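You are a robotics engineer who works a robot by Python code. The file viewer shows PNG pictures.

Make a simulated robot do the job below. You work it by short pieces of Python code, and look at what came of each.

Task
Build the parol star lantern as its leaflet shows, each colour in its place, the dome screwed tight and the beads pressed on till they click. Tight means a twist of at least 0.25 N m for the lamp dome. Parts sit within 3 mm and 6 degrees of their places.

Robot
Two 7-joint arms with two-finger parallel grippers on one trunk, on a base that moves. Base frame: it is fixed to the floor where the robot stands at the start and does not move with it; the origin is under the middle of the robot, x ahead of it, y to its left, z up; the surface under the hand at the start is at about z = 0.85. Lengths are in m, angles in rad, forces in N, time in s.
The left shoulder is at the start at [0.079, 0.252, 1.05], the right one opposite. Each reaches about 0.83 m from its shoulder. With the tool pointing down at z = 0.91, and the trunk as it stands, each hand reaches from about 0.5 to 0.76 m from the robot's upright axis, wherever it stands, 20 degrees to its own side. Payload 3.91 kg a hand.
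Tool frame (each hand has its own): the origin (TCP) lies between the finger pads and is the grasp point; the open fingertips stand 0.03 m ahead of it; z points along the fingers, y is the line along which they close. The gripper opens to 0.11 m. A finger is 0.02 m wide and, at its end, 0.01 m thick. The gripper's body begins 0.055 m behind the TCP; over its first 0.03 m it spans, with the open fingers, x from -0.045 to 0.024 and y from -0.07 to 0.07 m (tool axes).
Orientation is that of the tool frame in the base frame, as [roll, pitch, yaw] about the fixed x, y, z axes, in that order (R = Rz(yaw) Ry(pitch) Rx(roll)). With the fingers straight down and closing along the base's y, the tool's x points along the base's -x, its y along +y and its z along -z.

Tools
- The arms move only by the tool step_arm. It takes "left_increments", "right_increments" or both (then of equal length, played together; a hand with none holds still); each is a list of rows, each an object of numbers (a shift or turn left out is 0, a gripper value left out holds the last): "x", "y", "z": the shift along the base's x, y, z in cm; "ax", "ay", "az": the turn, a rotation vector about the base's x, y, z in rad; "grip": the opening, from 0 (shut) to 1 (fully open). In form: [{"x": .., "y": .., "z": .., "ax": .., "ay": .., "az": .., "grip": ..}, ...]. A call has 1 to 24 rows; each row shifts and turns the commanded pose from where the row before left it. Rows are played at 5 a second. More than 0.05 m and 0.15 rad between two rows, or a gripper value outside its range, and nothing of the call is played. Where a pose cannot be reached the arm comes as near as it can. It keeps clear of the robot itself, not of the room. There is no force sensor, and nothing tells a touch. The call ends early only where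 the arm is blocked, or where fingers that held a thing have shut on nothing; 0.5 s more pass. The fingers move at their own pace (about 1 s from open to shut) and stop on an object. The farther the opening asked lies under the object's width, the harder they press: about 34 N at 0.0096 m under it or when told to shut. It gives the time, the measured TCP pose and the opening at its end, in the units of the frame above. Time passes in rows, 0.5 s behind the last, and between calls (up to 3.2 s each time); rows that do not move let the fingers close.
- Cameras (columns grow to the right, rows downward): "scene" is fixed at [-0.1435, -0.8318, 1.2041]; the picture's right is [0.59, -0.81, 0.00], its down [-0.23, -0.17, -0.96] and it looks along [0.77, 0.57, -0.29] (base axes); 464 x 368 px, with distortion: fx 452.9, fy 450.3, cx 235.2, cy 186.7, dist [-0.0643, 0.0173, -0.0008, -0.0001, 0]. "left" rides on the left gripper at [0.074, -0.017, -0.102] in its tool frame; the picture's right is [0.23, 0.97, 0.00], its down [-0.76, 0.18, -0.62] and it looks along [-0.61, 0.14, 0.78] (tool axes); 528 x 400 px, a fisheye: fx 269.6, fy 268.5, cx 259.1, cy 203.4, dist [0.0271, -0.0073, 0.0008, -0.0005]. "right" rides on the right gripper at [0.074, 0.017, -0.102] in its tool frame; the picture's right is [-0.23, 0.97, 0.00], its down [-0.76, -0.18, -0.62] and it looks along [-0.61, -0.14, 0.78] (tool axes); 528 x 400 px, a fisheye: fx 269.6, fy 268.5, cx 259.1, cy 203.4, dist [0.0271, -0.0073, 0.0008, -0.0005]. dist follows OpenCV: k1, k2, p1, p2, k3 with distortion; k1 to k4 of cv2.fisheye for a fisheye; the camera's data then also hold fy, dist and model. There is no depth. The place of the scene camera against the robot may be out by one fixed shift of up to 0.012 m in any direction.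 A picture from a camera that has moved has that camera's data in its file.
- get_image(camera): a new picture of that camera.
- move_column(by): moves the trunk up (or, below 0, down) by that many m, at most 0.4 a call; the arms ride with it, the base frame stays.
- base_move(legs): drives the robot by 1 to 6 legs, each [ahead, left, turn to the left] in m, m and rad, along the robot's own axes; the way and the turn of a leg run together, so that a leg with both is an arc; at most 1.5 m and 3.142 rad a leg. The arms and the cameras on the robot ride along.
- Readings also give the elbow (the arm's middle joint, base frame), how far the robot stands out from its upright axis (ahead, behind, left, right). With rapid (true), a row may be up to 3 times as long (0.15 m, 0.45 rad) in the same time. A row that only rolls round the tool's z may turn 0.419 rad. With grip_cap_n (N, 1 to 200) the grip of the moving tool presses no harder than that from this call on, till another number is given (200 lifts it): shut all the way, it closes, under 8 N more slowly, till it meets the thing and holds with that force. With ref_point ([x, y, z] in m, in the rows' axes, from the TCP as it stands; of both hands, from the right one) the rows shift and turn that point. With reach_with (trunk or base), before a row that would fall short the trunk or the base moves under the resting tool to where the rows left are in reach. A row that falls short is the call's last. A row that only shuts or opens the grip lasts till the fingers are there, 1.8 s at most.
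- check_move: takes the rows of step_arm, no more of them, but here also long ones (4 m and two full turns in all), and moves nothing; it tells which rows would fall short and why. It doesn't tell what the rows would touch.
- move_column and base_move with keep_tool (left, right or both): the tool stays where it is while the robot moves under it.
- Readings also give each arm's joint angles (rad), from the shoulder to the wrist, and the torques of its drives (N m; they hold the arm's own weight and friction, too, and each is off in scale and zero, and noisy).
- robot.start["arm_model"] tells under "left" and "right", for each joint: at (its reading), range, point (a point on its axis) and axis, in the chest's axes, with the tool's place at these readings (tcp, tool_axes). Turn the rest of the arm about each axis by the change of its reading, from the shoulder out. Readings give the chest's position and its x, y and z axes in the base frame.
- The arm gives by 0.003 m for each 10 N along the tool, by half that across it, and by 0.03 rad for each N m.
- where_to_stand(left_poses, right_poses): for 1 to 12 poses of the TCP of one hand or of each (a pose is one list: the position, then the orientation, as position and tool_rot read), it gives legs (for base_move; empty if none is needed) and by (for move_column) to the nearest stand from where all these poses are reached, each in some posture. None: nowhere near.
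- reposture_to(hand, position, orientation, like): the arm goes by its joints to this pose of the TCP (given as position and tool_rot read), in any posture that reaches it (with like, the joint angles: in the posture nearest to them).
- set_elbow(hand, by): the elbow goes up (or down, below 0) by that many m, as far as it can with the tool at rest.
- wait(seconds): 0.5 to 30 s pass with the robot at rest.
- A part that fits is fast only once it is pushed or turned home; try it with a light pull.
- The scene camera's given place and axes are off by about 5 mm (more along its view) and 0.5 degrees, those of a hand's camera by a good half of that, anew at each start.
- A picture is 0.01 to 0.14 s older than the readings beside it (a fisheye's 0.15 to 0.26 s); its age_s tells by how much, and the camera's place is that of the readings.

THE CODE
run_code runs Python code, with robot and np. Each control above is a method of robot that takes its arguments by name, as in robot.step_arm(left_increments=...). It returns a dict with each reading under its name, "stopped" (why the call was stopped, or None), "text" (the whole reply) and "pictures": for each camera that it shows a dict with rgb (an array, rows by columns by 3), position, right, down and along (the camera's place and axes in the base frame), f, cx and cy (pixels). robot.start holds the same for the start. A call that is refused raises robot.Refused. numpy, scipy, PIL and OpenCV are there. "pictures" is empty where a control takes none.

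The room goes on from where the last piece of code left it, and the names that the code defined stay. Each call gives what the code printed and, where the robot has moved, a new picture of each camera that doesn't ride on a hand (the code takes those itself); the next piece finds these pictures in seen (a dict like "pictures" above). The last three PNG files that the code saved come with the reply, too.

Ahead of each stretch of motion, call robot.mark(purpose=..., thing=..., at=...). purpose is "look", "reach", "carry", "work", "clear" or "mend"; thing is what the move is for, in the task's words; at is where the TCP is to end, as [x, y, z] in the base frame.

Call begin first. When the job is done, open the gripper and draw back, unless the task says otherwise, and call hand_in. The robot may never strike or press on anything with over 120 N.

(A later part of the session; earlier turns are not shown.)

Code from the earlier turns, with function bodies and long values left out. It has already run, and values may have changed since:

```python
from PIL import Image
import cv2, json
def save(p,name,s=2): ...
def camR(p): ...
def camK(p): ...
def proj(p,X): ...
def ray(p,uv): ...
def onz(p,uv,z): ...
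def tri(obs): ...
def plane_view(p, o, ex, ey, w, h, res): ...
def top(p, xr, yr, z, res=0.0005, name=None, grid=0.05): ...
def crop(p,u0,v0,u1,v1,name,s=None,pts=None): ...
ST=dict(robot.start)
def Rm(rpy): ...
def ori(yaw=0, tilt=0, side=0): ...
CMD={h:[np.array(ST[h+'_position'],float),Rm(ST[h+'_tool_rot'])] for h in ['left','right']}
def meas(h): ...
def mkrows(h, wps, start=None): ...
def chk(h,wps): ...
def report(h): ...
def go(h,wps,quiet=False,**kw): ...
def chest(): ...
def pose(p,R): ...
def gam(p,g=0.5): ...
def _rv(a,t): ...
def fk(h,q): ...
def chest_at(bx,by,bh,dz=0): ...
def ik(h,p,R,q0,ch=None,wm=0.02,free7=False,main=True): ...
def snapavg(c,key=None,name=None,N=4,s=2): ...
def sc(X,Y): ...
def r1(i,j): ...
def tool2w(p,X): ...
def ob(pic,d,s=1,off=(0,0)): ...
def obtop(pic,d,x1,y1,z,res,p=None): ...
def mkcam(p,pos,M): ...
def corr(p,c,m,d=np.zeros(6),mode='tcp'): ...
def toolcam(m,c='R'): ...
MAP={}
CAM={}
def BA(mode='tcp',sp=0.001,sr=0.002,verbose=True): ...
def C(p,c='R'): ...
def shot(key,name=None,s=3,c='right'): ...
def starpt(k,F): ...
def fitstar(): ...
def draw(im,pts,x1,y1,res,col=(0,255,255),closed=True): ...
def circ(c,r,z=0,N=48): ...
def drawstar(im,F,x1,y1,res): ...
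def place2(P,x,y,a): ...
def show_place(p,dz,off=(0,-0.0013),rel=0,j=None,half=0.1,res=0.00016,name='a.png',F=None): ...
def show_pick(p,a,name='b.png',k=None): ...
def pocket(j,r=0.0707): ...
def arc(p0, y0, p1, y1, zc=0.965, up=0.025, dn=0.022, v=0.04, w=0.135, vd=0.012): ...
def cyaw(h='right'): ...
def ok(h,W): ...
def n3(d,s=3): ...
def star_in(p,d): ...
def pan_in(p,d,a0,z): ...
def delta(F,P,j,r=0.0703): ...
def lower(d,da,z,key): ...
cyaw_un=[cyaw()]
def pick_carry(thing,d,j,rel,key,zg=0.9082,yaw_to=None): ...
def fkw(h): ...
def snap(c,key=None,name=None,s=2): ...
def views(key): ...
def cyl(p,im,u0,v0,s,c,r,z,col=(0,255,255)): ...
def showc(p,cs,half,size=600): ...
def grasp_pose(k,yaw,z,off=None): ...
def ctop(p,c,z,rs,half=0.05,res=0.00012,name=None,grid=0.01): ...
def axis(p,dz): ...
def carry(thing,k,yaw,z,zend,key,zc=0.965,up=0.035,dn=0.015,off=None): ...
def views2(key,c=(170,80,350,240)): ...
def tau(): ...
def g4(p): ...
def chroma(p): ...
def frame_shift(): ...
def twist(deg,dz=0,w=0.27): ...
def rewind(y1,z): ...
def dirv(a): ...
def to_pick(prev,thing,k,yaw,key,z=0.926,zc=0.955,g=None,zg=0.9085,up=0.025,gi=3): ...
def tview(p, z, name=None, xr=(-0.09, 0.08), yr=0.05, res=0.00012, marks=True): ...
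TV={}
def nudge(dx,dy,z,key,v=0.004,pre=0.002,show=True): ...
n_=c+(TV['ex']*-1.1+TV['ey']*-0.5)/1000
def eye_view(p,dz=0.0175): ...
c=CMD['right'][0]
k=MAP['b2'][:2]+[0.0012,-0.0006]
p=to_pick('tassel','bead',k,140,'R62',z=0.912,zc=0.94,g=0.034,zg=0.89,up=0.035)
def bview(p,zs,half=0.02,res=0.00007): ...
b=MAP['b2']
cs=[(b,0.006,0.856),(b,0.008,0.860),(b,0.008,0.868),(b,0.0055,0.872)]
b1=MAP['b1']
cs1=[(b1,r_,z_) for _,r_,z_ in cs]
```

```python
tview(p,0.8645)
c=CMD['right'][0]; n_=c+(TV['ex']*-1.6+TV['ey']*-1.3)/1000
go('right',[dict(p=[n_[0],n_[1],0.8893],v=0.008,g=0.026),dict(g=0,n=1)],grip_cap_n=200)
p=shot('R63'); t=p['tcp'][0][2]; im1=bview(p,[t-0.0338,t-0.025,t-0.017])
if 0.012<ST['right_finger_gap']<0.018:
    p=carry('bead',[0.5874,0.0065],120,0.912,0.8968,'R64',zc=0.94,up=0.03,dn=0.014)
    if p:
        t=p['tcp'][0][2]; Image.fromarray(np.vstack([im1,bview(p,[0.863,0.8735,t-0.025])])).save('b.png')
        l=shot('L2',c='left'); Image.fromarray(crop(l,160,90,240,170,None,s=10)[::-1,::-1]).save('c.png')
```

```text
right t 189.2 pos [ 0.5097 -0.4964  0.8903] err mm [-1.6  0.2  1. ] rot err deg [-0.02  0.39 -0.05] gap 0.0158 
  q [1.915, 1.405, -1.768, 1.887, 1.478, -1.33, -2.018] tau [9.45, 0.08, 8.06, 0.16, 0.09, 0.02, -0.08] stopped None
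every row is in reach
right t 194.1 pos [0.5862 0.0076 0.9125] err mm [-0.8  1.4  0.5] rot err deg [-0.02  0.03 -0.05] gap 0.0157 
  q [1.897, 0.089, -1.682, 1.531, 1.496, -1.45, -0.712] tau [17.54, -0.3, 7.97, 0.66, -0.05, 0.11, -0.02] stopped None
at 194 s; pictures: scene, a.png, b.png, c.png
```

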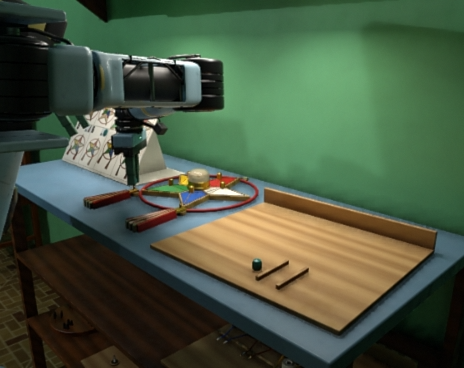

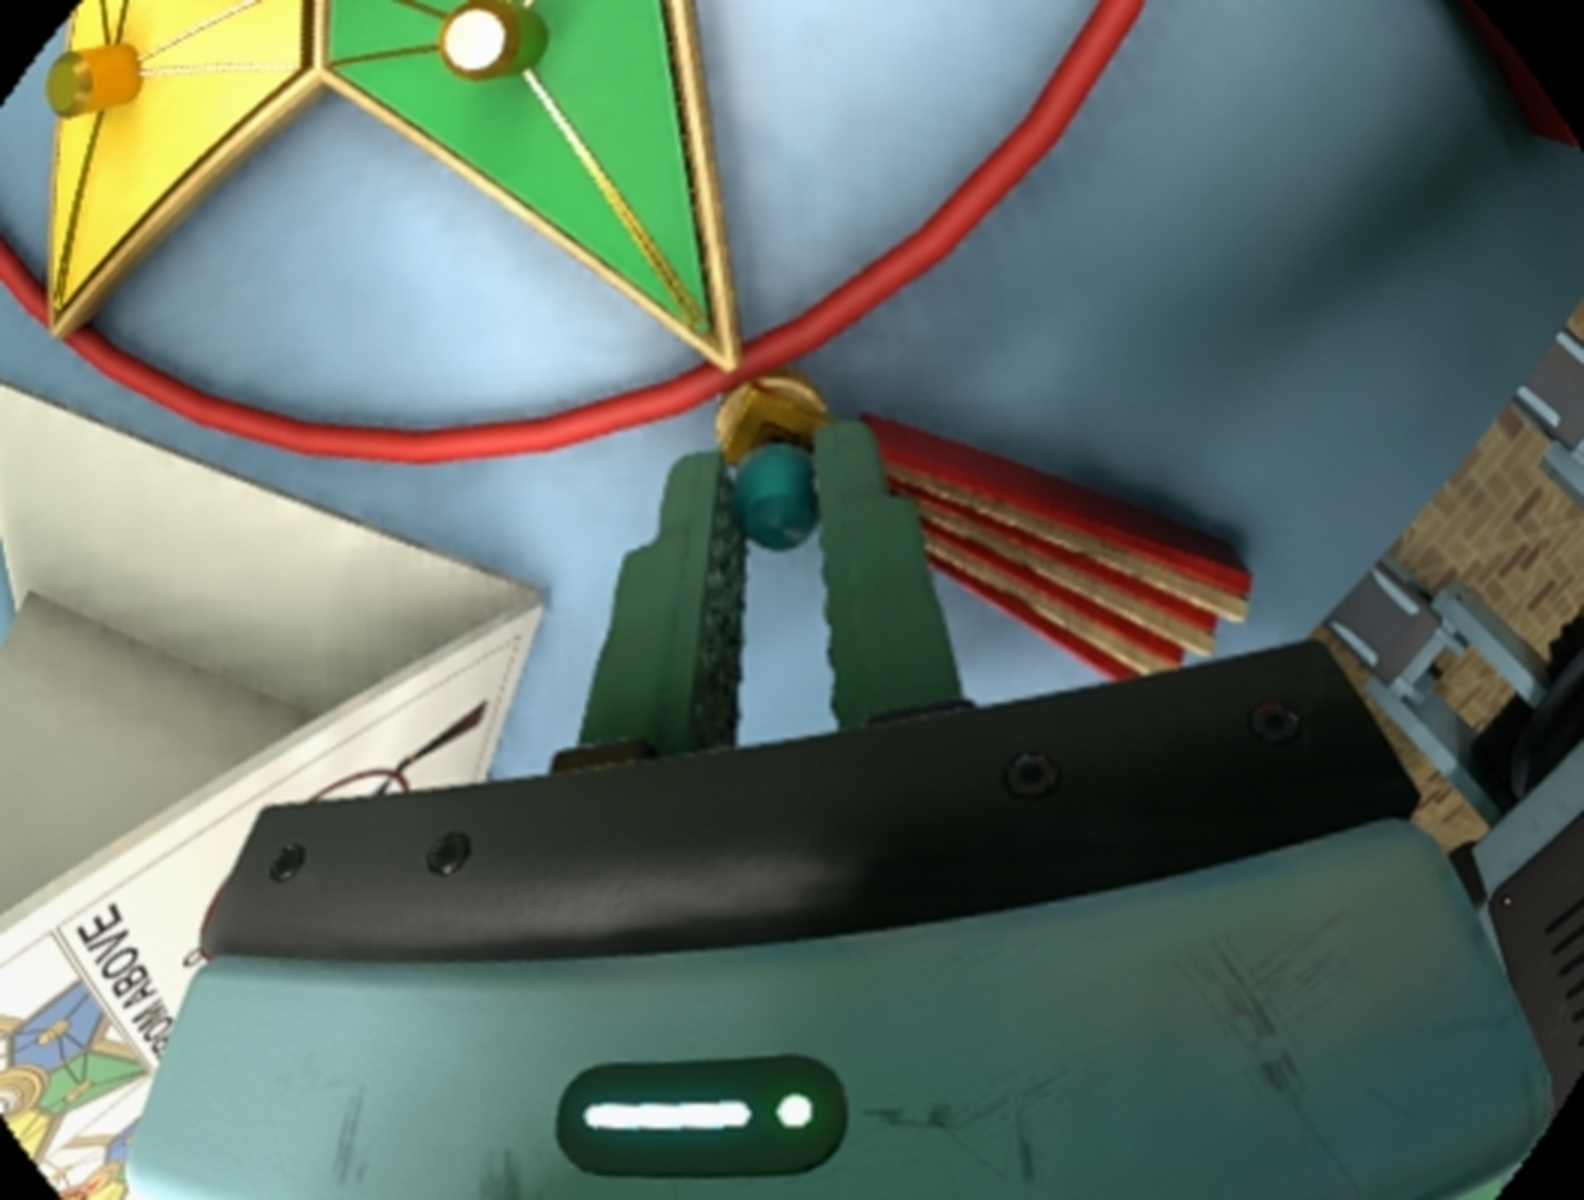

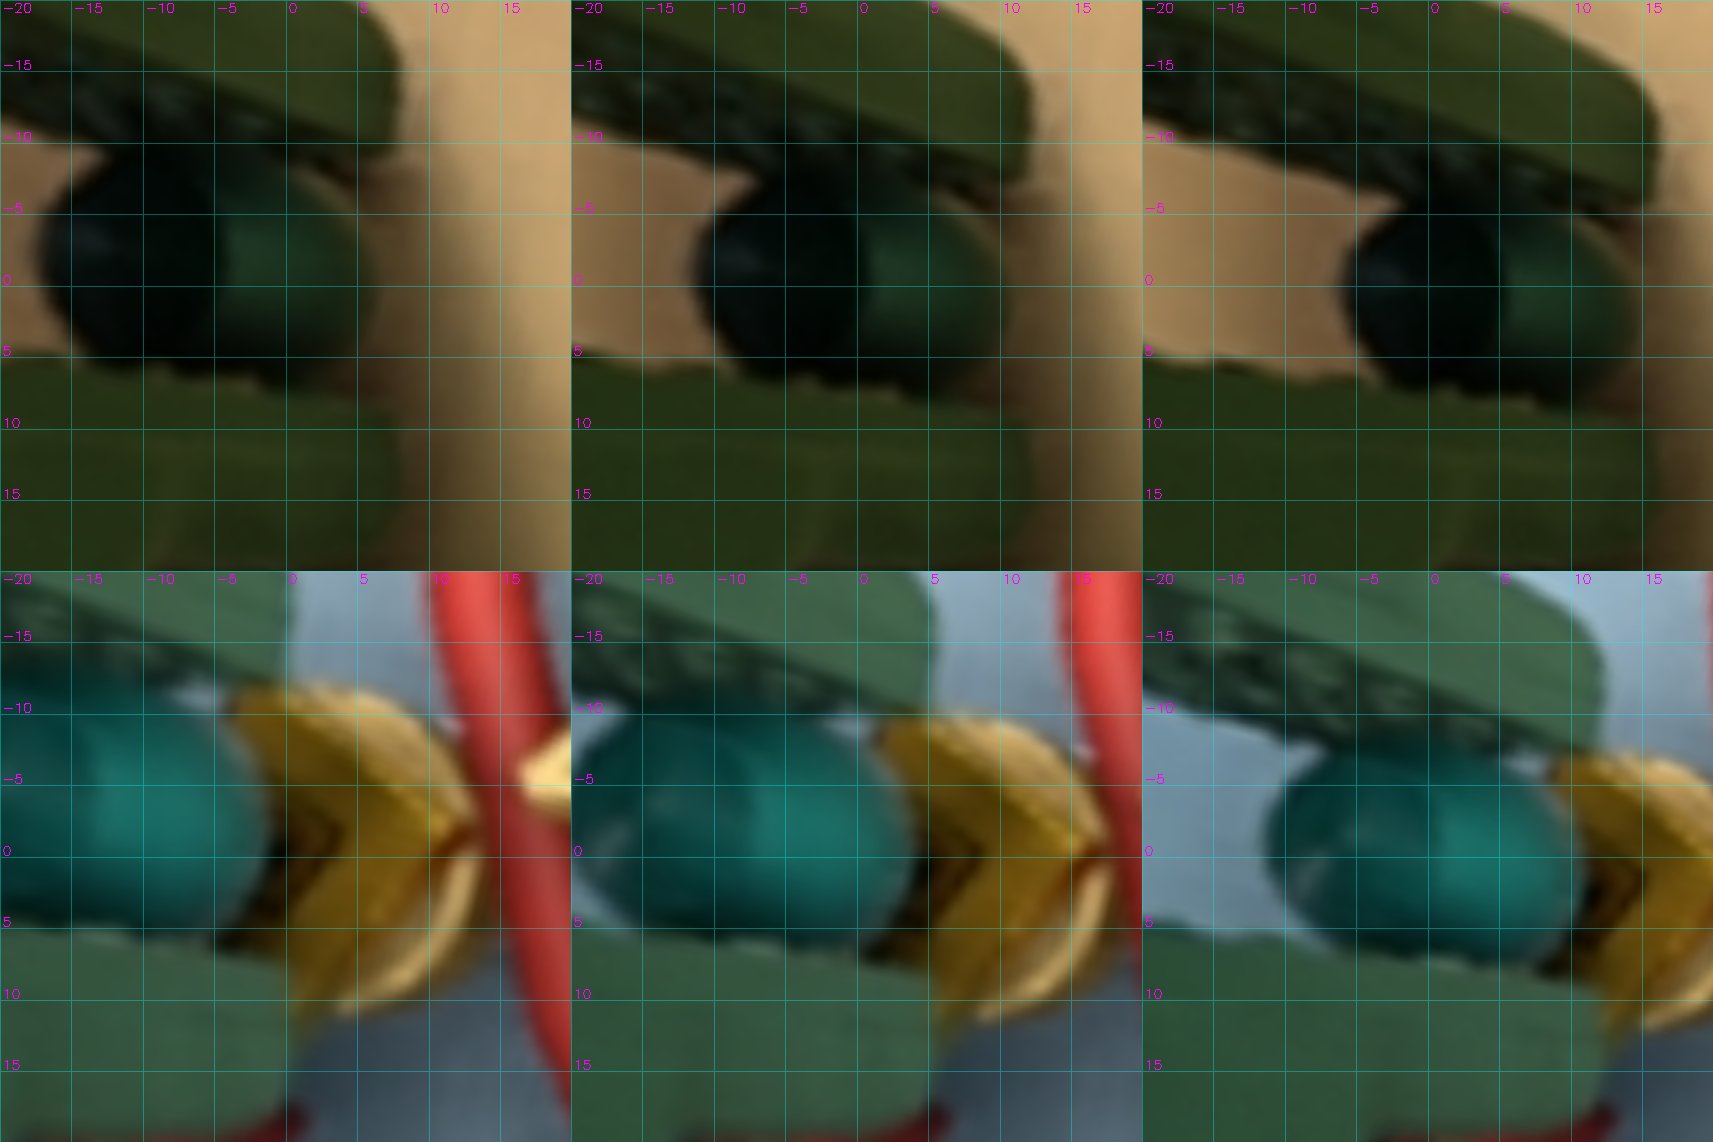

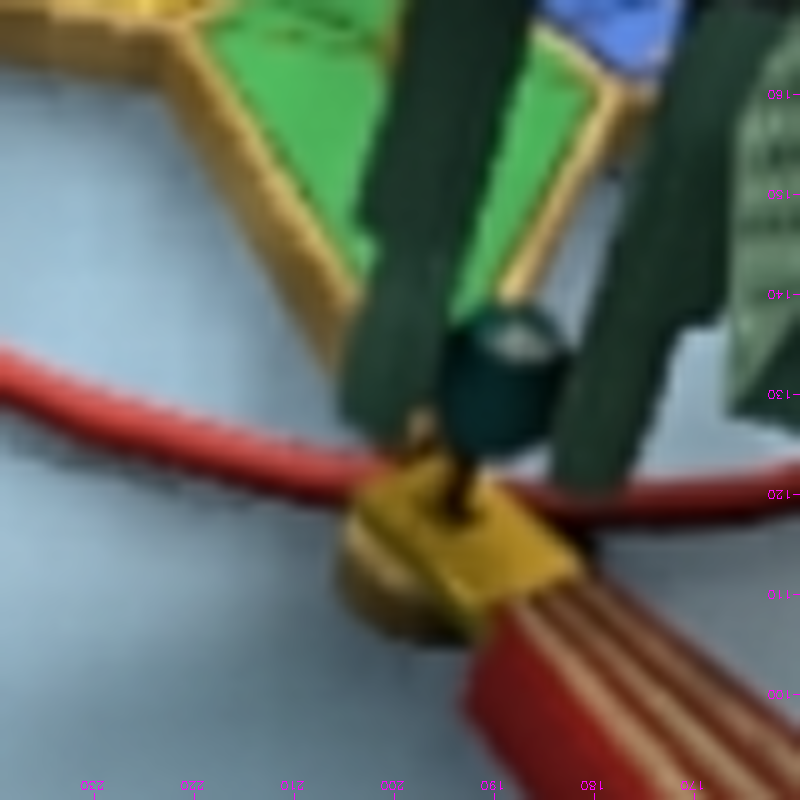

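```python
print(CMD['right'][0], cyaw_un)
p=shot('R65',c='right')
from PIL import Image
Image.fromarray(p['rgb']).resize((1584,1200),Image.LANCZOS).save('a.png')
l=shot('L65',c='left')
Image.fromarray(l['rgb'][::-1,::-1]).resize((1584,1200),Image.LANCZOS).save('b.png')
print(tau())
```

```text
[0.58696699 0.00625    0.912     ] [120]
[17.54 -0.3   7.97  0.66 -0.05  0.11 -0.02]
at 194 s; pictures: a.png, b.png
```

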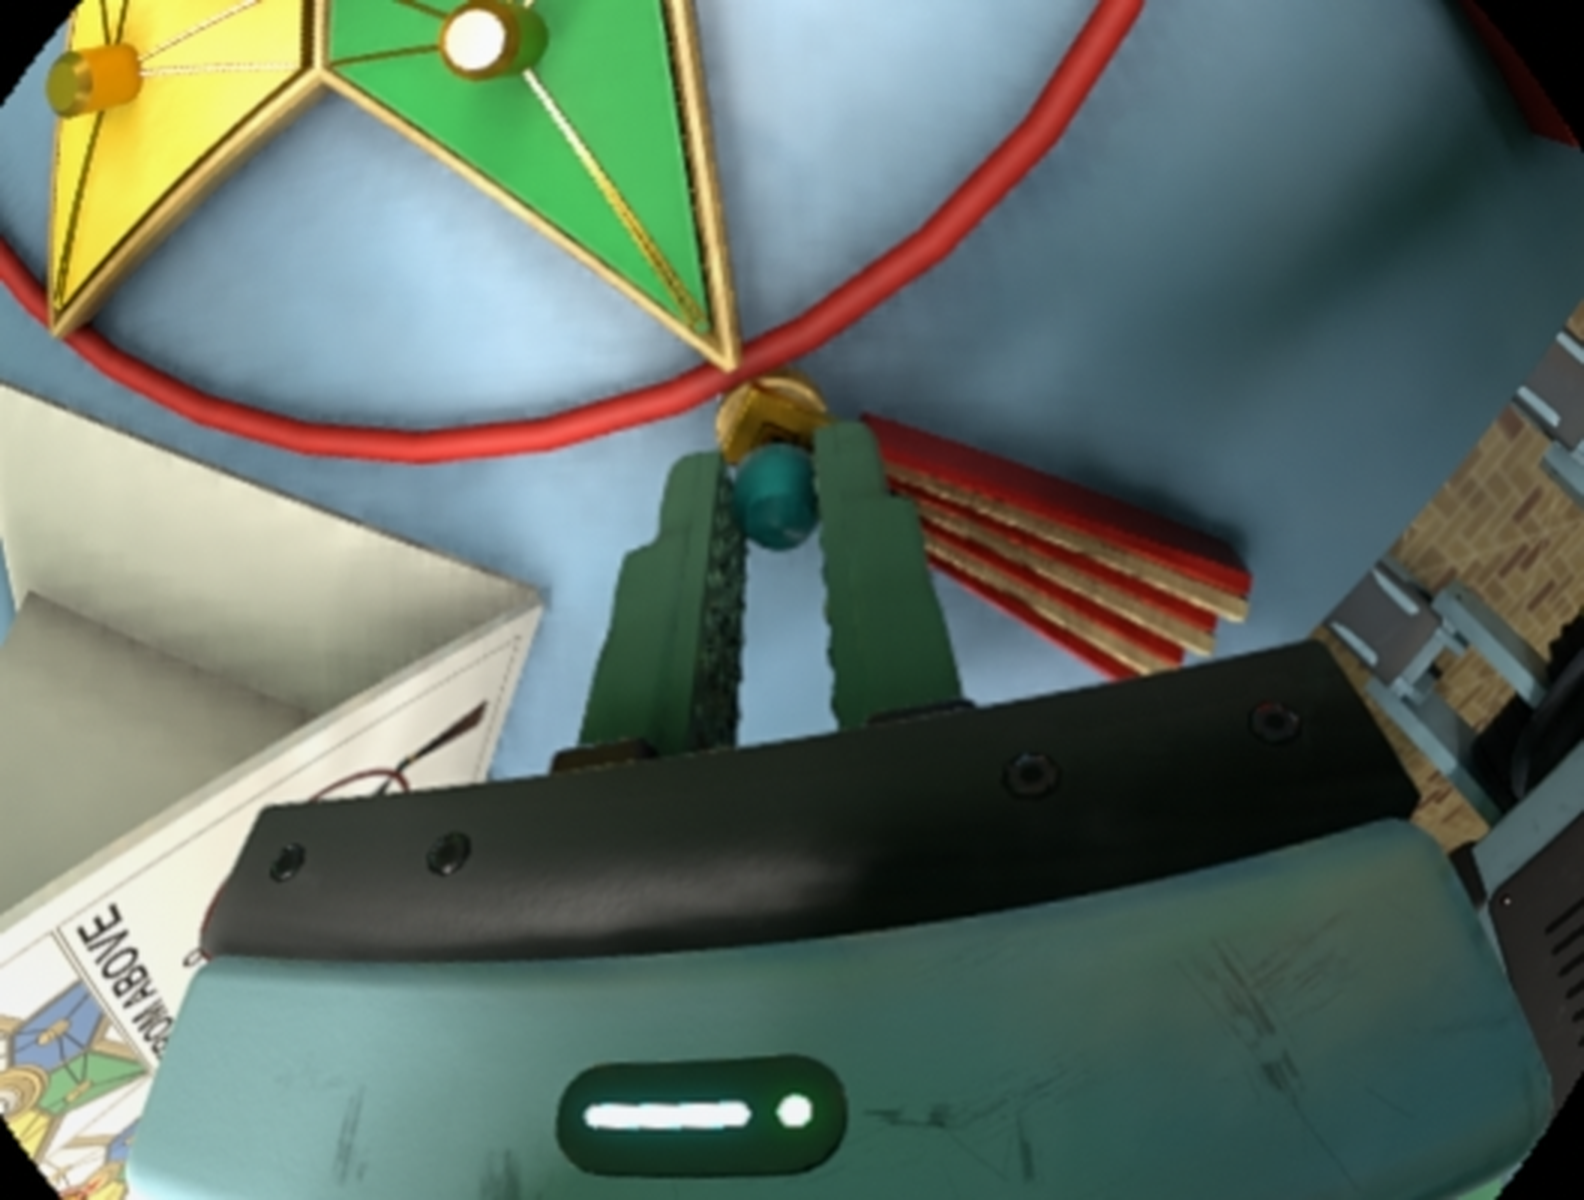

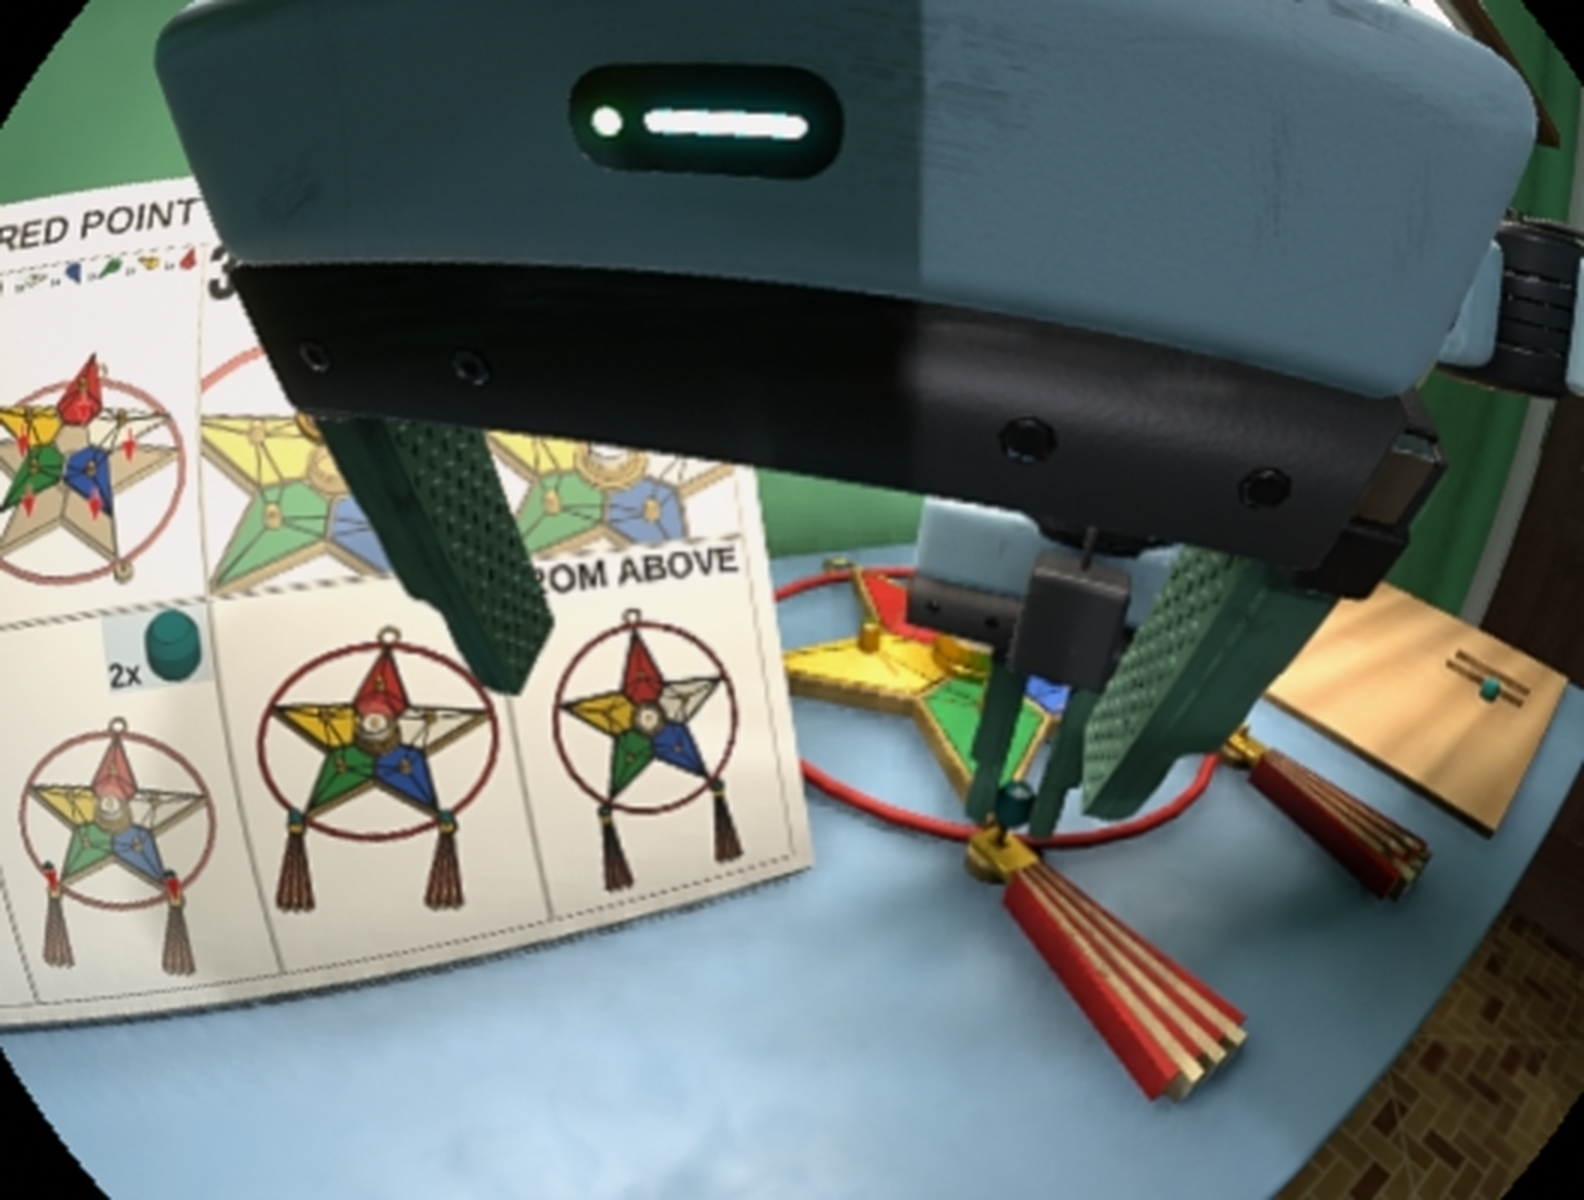

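```python
p=CAM['R65']; l=CAM['L65']
def side_view(c,center,half=0.02,res=0.00005,zc=None):
    # vertical plane through center facing camera
    pos=np.array(c['position']); d=np.array(center)-pos; d[2]=0; d/=np.linalg.norm(d)
    ex=np.cross(d,[0,0,1]); ey=np.array([0,0,-1.])
    w=int(2*half/res); h=int(2.6*half/res)
    o=np.array(center)-ex*half-ey*half*1.3
    im=plane_view(c,o,ex,ey,w,h,res).copy(); ov=im.copy()
    for x in np.arange(-half,half+1e-6,0.005):
        i=int(round((x+half)/res)); cv2.line(ov,(i,0),(i,h),(0,255,255),1); cv2.putText(im,'%d'%round(x*1000),(i+2,12),0,0.45,(255,0,255),1)
    for z in np.arange(np.ceil((o[2]-h*res)/0.005)*0.005,o[2],0.005):
        j=int(round((o[2]-z)/res)); cv2.line(ov,(0,j),(w,j),(0,255,255),1); cv2.putText(im,'%d'%round(z*1000),(2,j-2),0,0.45,(255,0,255),1)
    return cv2.addWeighted(im,0.75,ov,0.25,0),ex
im=bview(p,[0.859,0.863]); Image.fromarray(im).save('a.png')
print(TV)
F=star_in(p,n3({'t_g':(734,370),'i_yg':(320,74),'t_y':(54,337)}))
pg=F[:2]+0.1617*dirv(F[2]+144)[:2]
d=np.r_[pg,0]-np.r_[TV['o'][:2],0]; print('peg in TV',d@TV['ex']*1000,d@TV['ey']*1000)
c0=onz(l,(528-1-1002/3,400-1-850/3),0.863) 
print(c0)
```

```text
{'o': array([0.5866078, 0.007835 , 0.863    ]), 'ex': array([ 0.4993049 , -0.86642635,  0.        ]), 'ey': array([-0.86642635, -0.4993049 ,  0.        ])}
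star [  0.6991  -0.1078 -10.0112   0.8628] [-0.   0.  -0.  -0.   0.1 -0.   0.1]
peg in TV -0.5269309766294095 -0.5652833345210041
[[0.58591793 0.00396352 0.863     ]]
at 194 s; pictures: a.png
```

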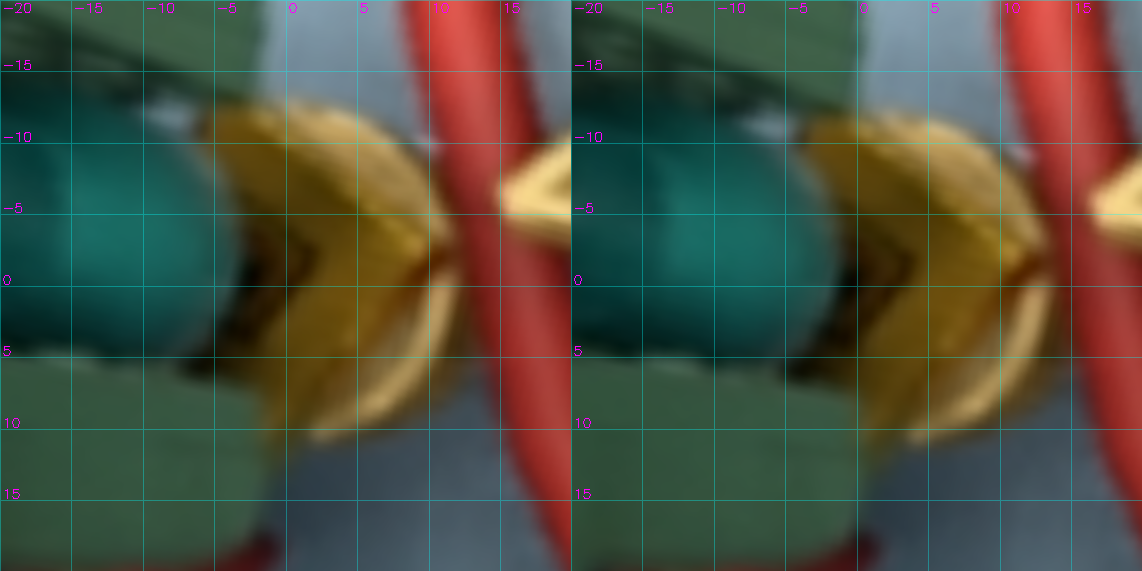

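```python
im,ex=side_view(gam(l,0.6),[0.5859,0.004,0.875]); Image.fromarray(im).save('a.png'); print(ex, ex@TV['ex'], ex@TV['ey'])
im=bview(gam(p,0.7),[0.878,0.887,0.8955],half=0.015); Image.fromarray(im).save('b.png')
```

```text
[-0.88552879 -0.4645845   0.        ] -0.03962061607132718 0.9992147951177107
at 194 s; pictures: a.png, b.png
```

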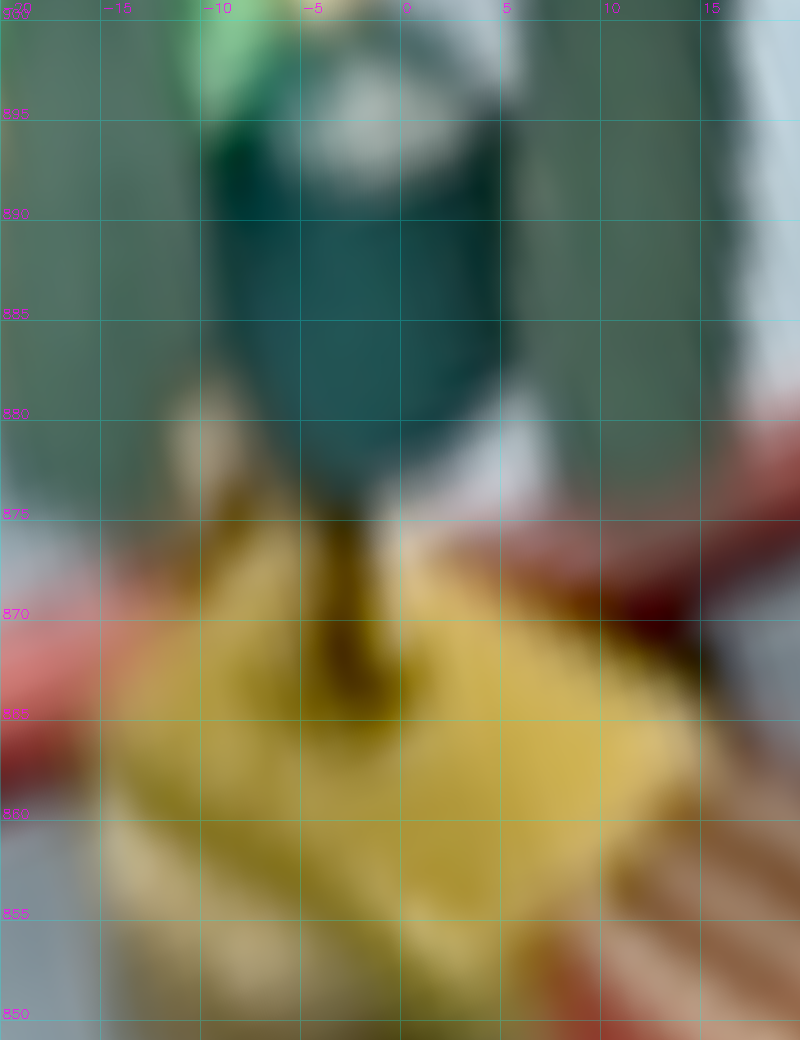

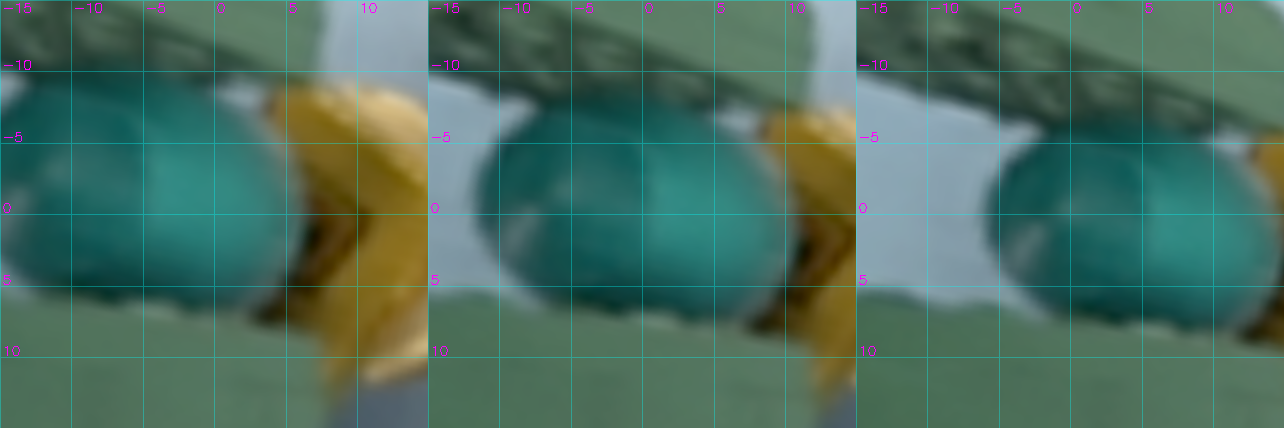

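```python
tview(p,0.863)
c=CMD['right'][0]+(TV['ey']*-0.8)/1000
robot.mark(purpose='work',thing='bead',at=[float(c[0]),float(c[1]),0.8968])
p=nudge(0.0,-0.8,0.9015,'R66',v=0.003,show=False)
l=shot('L66',c='left')
im,ex=side_view(gam(l,0.6),[0.5859,0.004,0.875]); Image.fromarray(im).save('a.png')
im=bview(gam(p,0.7),[0.859,0.877],half=0.02); Image.fromarray(im).save('b.png')
```

```text
right t 195.2 pos [0.5858 0.0063 0.9019] err mm [-1.9 -0.3  0.4] rot err deg [ 0.05 -0.08 -0.05] gap 0.0157 
  q [1.88, 0.086, -1.693, 1.518, 1.48, -1.436, -0.717] tau [17.48, -1.09, 7.93, 0.67, -0.02, 0.04, -0.02] stopped None
at 195 s; pictures: scene, a.png, b.png
```

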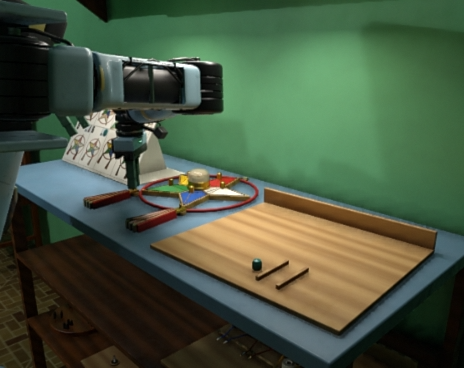

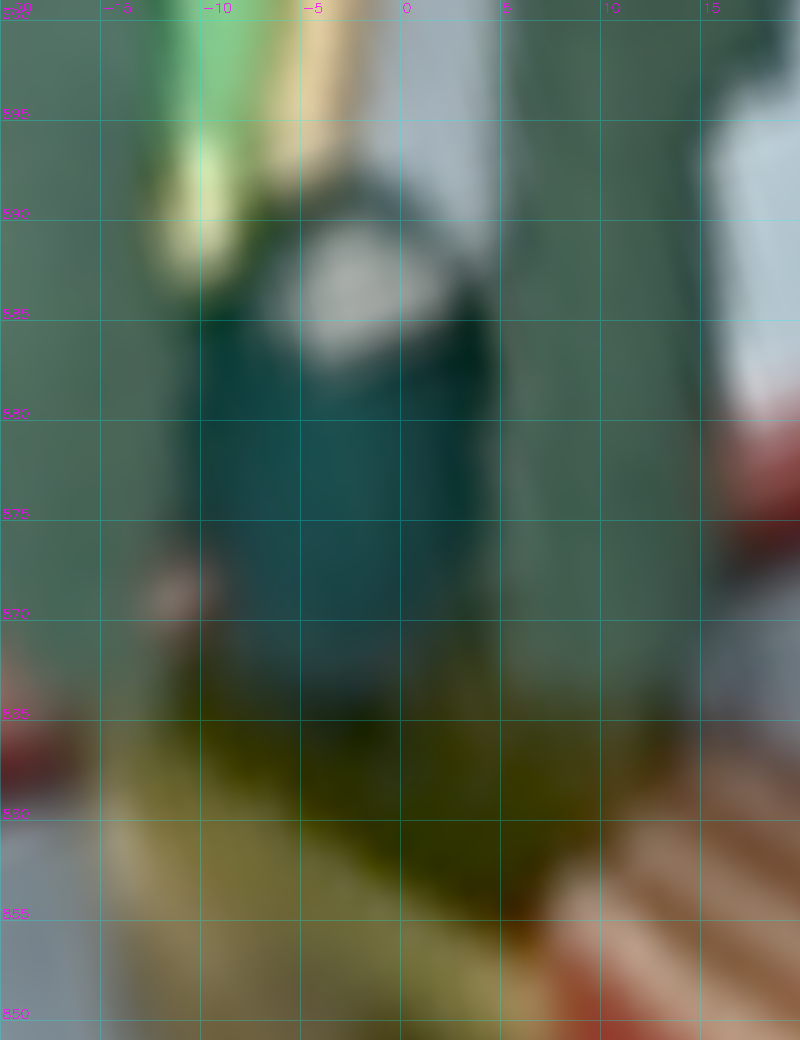

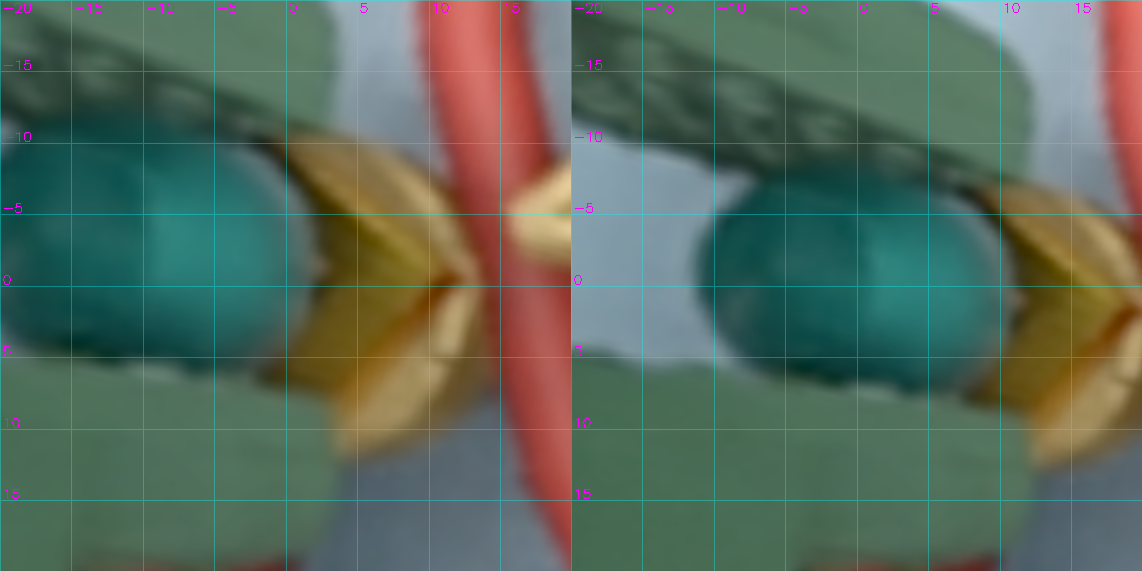

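```python
def press(z,key,v=0.003,ctr=(0.5859,0.004,0.875),zs=None,side='left'):
    c=CMD['right'][0].copy(); c[2]=z
    go('right',[dict(p=c,v=v)])
    p=shot('R'+key); l=shot(side[0].upper()+key,c=side)
    im,ex=side_view(gam(l,0.6),ctr,res=0.00008)
    Image.fromarray(im).save('a.png')
    Image.fromarray(crop(gam(p,0.7),215,105,305,195,None,s=9)).save('b.png')
    return p,l
p,l=press(0.893,'67')
Image.fromarray(np.hstack([crop(gam(CAM[k],0.7),215,105,305,195,None,s=8) for k in ['R66','R67']])).save('b.png')
Image.fromarray(np.hstack([side_view(gam(CAM[k],0.6),(0.5859,0.004,0.875),res=0.00008)[0] for k in ['L65','L66','L67']])).save('a.png')
```

```text
right t 196.1 pos [0.5854 0.0071 0.8996] err mm [-2.3  0.5  6.6] rot err deg [ 0.05 -0.08 -0.05] gap 0.0157 
  q [1.894, 0.082, -1.714, 1.515, 1.492, -1.419, -0.717] tau [12.94, -1.21, 4.1, 0.36, -0.02, 0.51, 0.01] stopped None
at 196 s; pictures: scene, b.png, a.png
```

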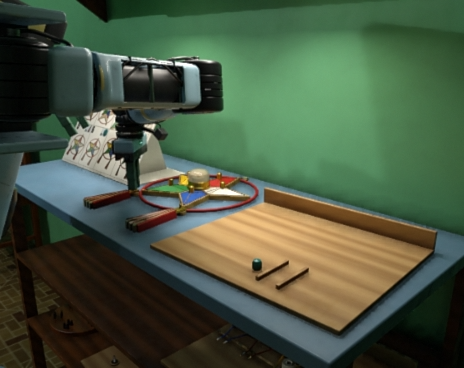

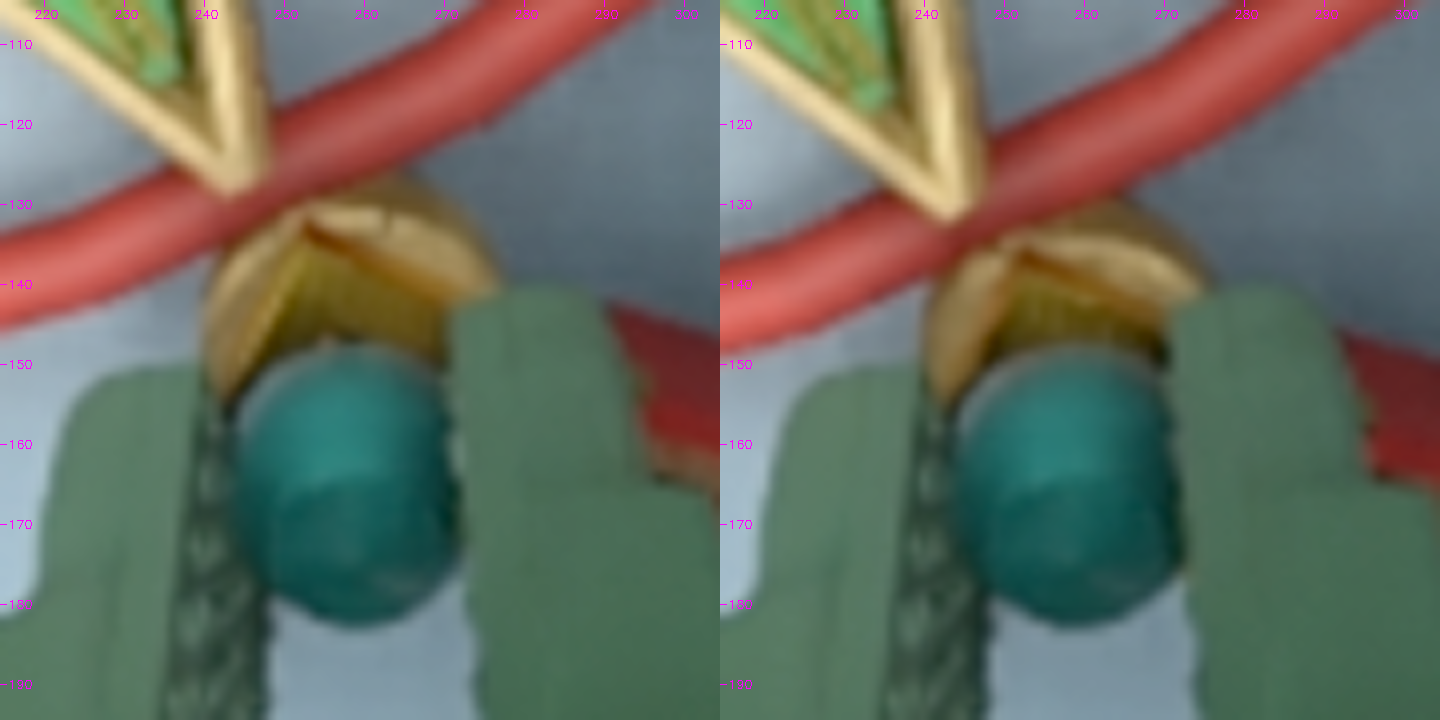

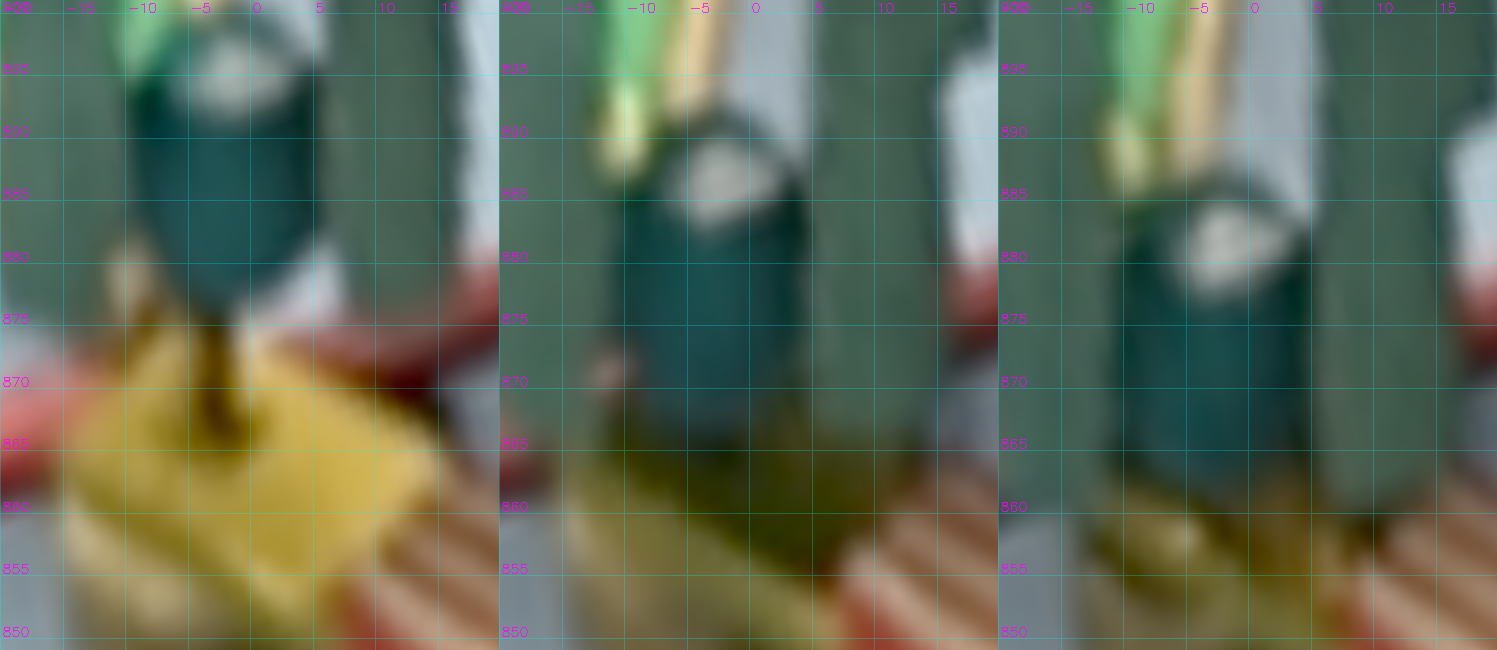

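```python
p,l=press(0.8895,'68',v=0.002)
Image.fromarray(np.hstack([crop(gam(CAM[k],0.7),215,105,305,195,None,s=8) for k in ['R67','R68']])).save('b.png')
Image.fromarray(np.hstack([side_view(gam(CAM[k],0.6),(0.5859,0.004,0.875),res=0.00008)[0] for k in ['L66','L67','L68']])).save('a.png')
```

```text
right t 196.7 pos [0.5854 0.0071 0.8995] err mm [-2.3  0.5 10. ] rot err deg [ 0.05 -0.21 -0.16] gap 0.0157 
  q [1.894, 0.082, -1.712, 1.515, 1.491, -1.417, -0.717] tau [9.73, -1.49, 2.43, -0.43, -0.23, 0.64, -0.04] stopped None
at 197 s; pictures: scene, b.png, a.png
```

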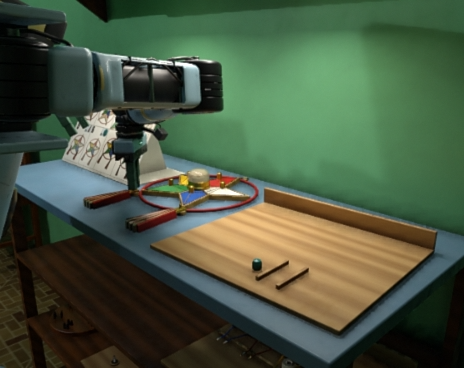

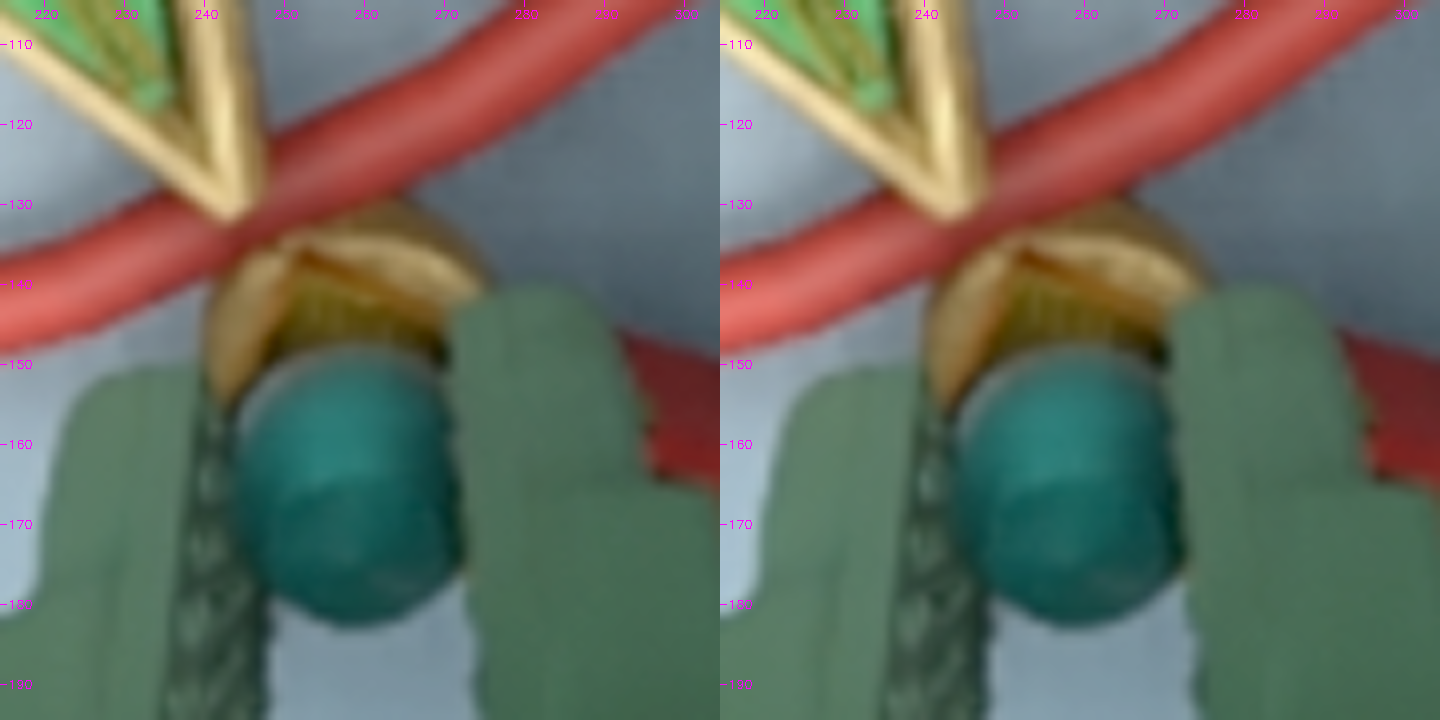

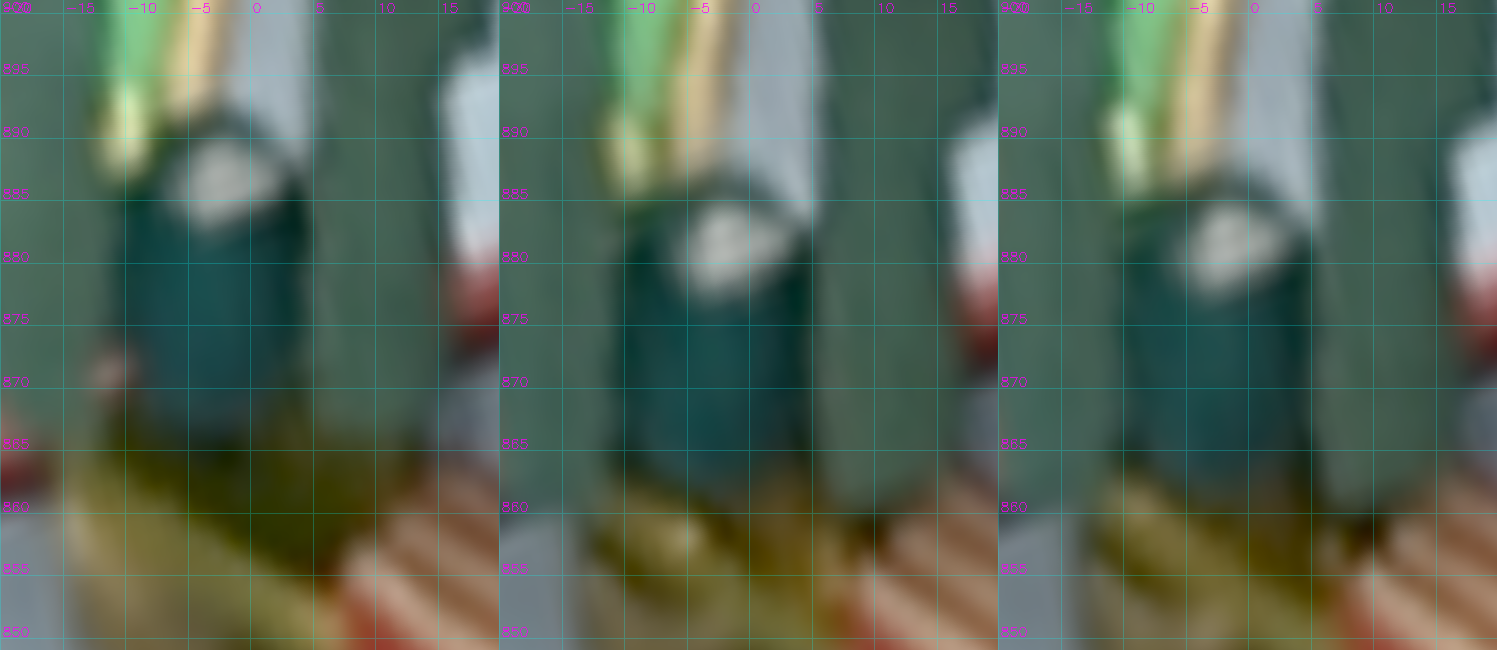

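```python
p,l=press(0.8997,'69',v=0.004)
Image.fromarray(np.hstack([crop(gam(CAM[k],0.7),215,105,305,195,None,s=8) for k in ['R68','R69']])).save('b.png')
Image.fromarray(np.hstack([side_view(gam(CAM[k],0.6),(0.5859,0.004,0.875),res=0.00008)[0] for k in ['L66','L68','L69']])).save('a.png')
```

```text
right t 197.6 pos [0.5857 0.0072 0.8996] err mm [-2.   0.6 -0.1] rot err deg [ 0.05 -0.08 -0.16] gap 0.0157 
  q [1.894, 0.084, -1.71, 1.52, 1.492, -1.421, -0.716] tau [18.25, -0.28, 8.93, 0.83, 0.01, -0.05, 0.01] stopped None
at 198 s; pictures: scene, b.png, a.png
```

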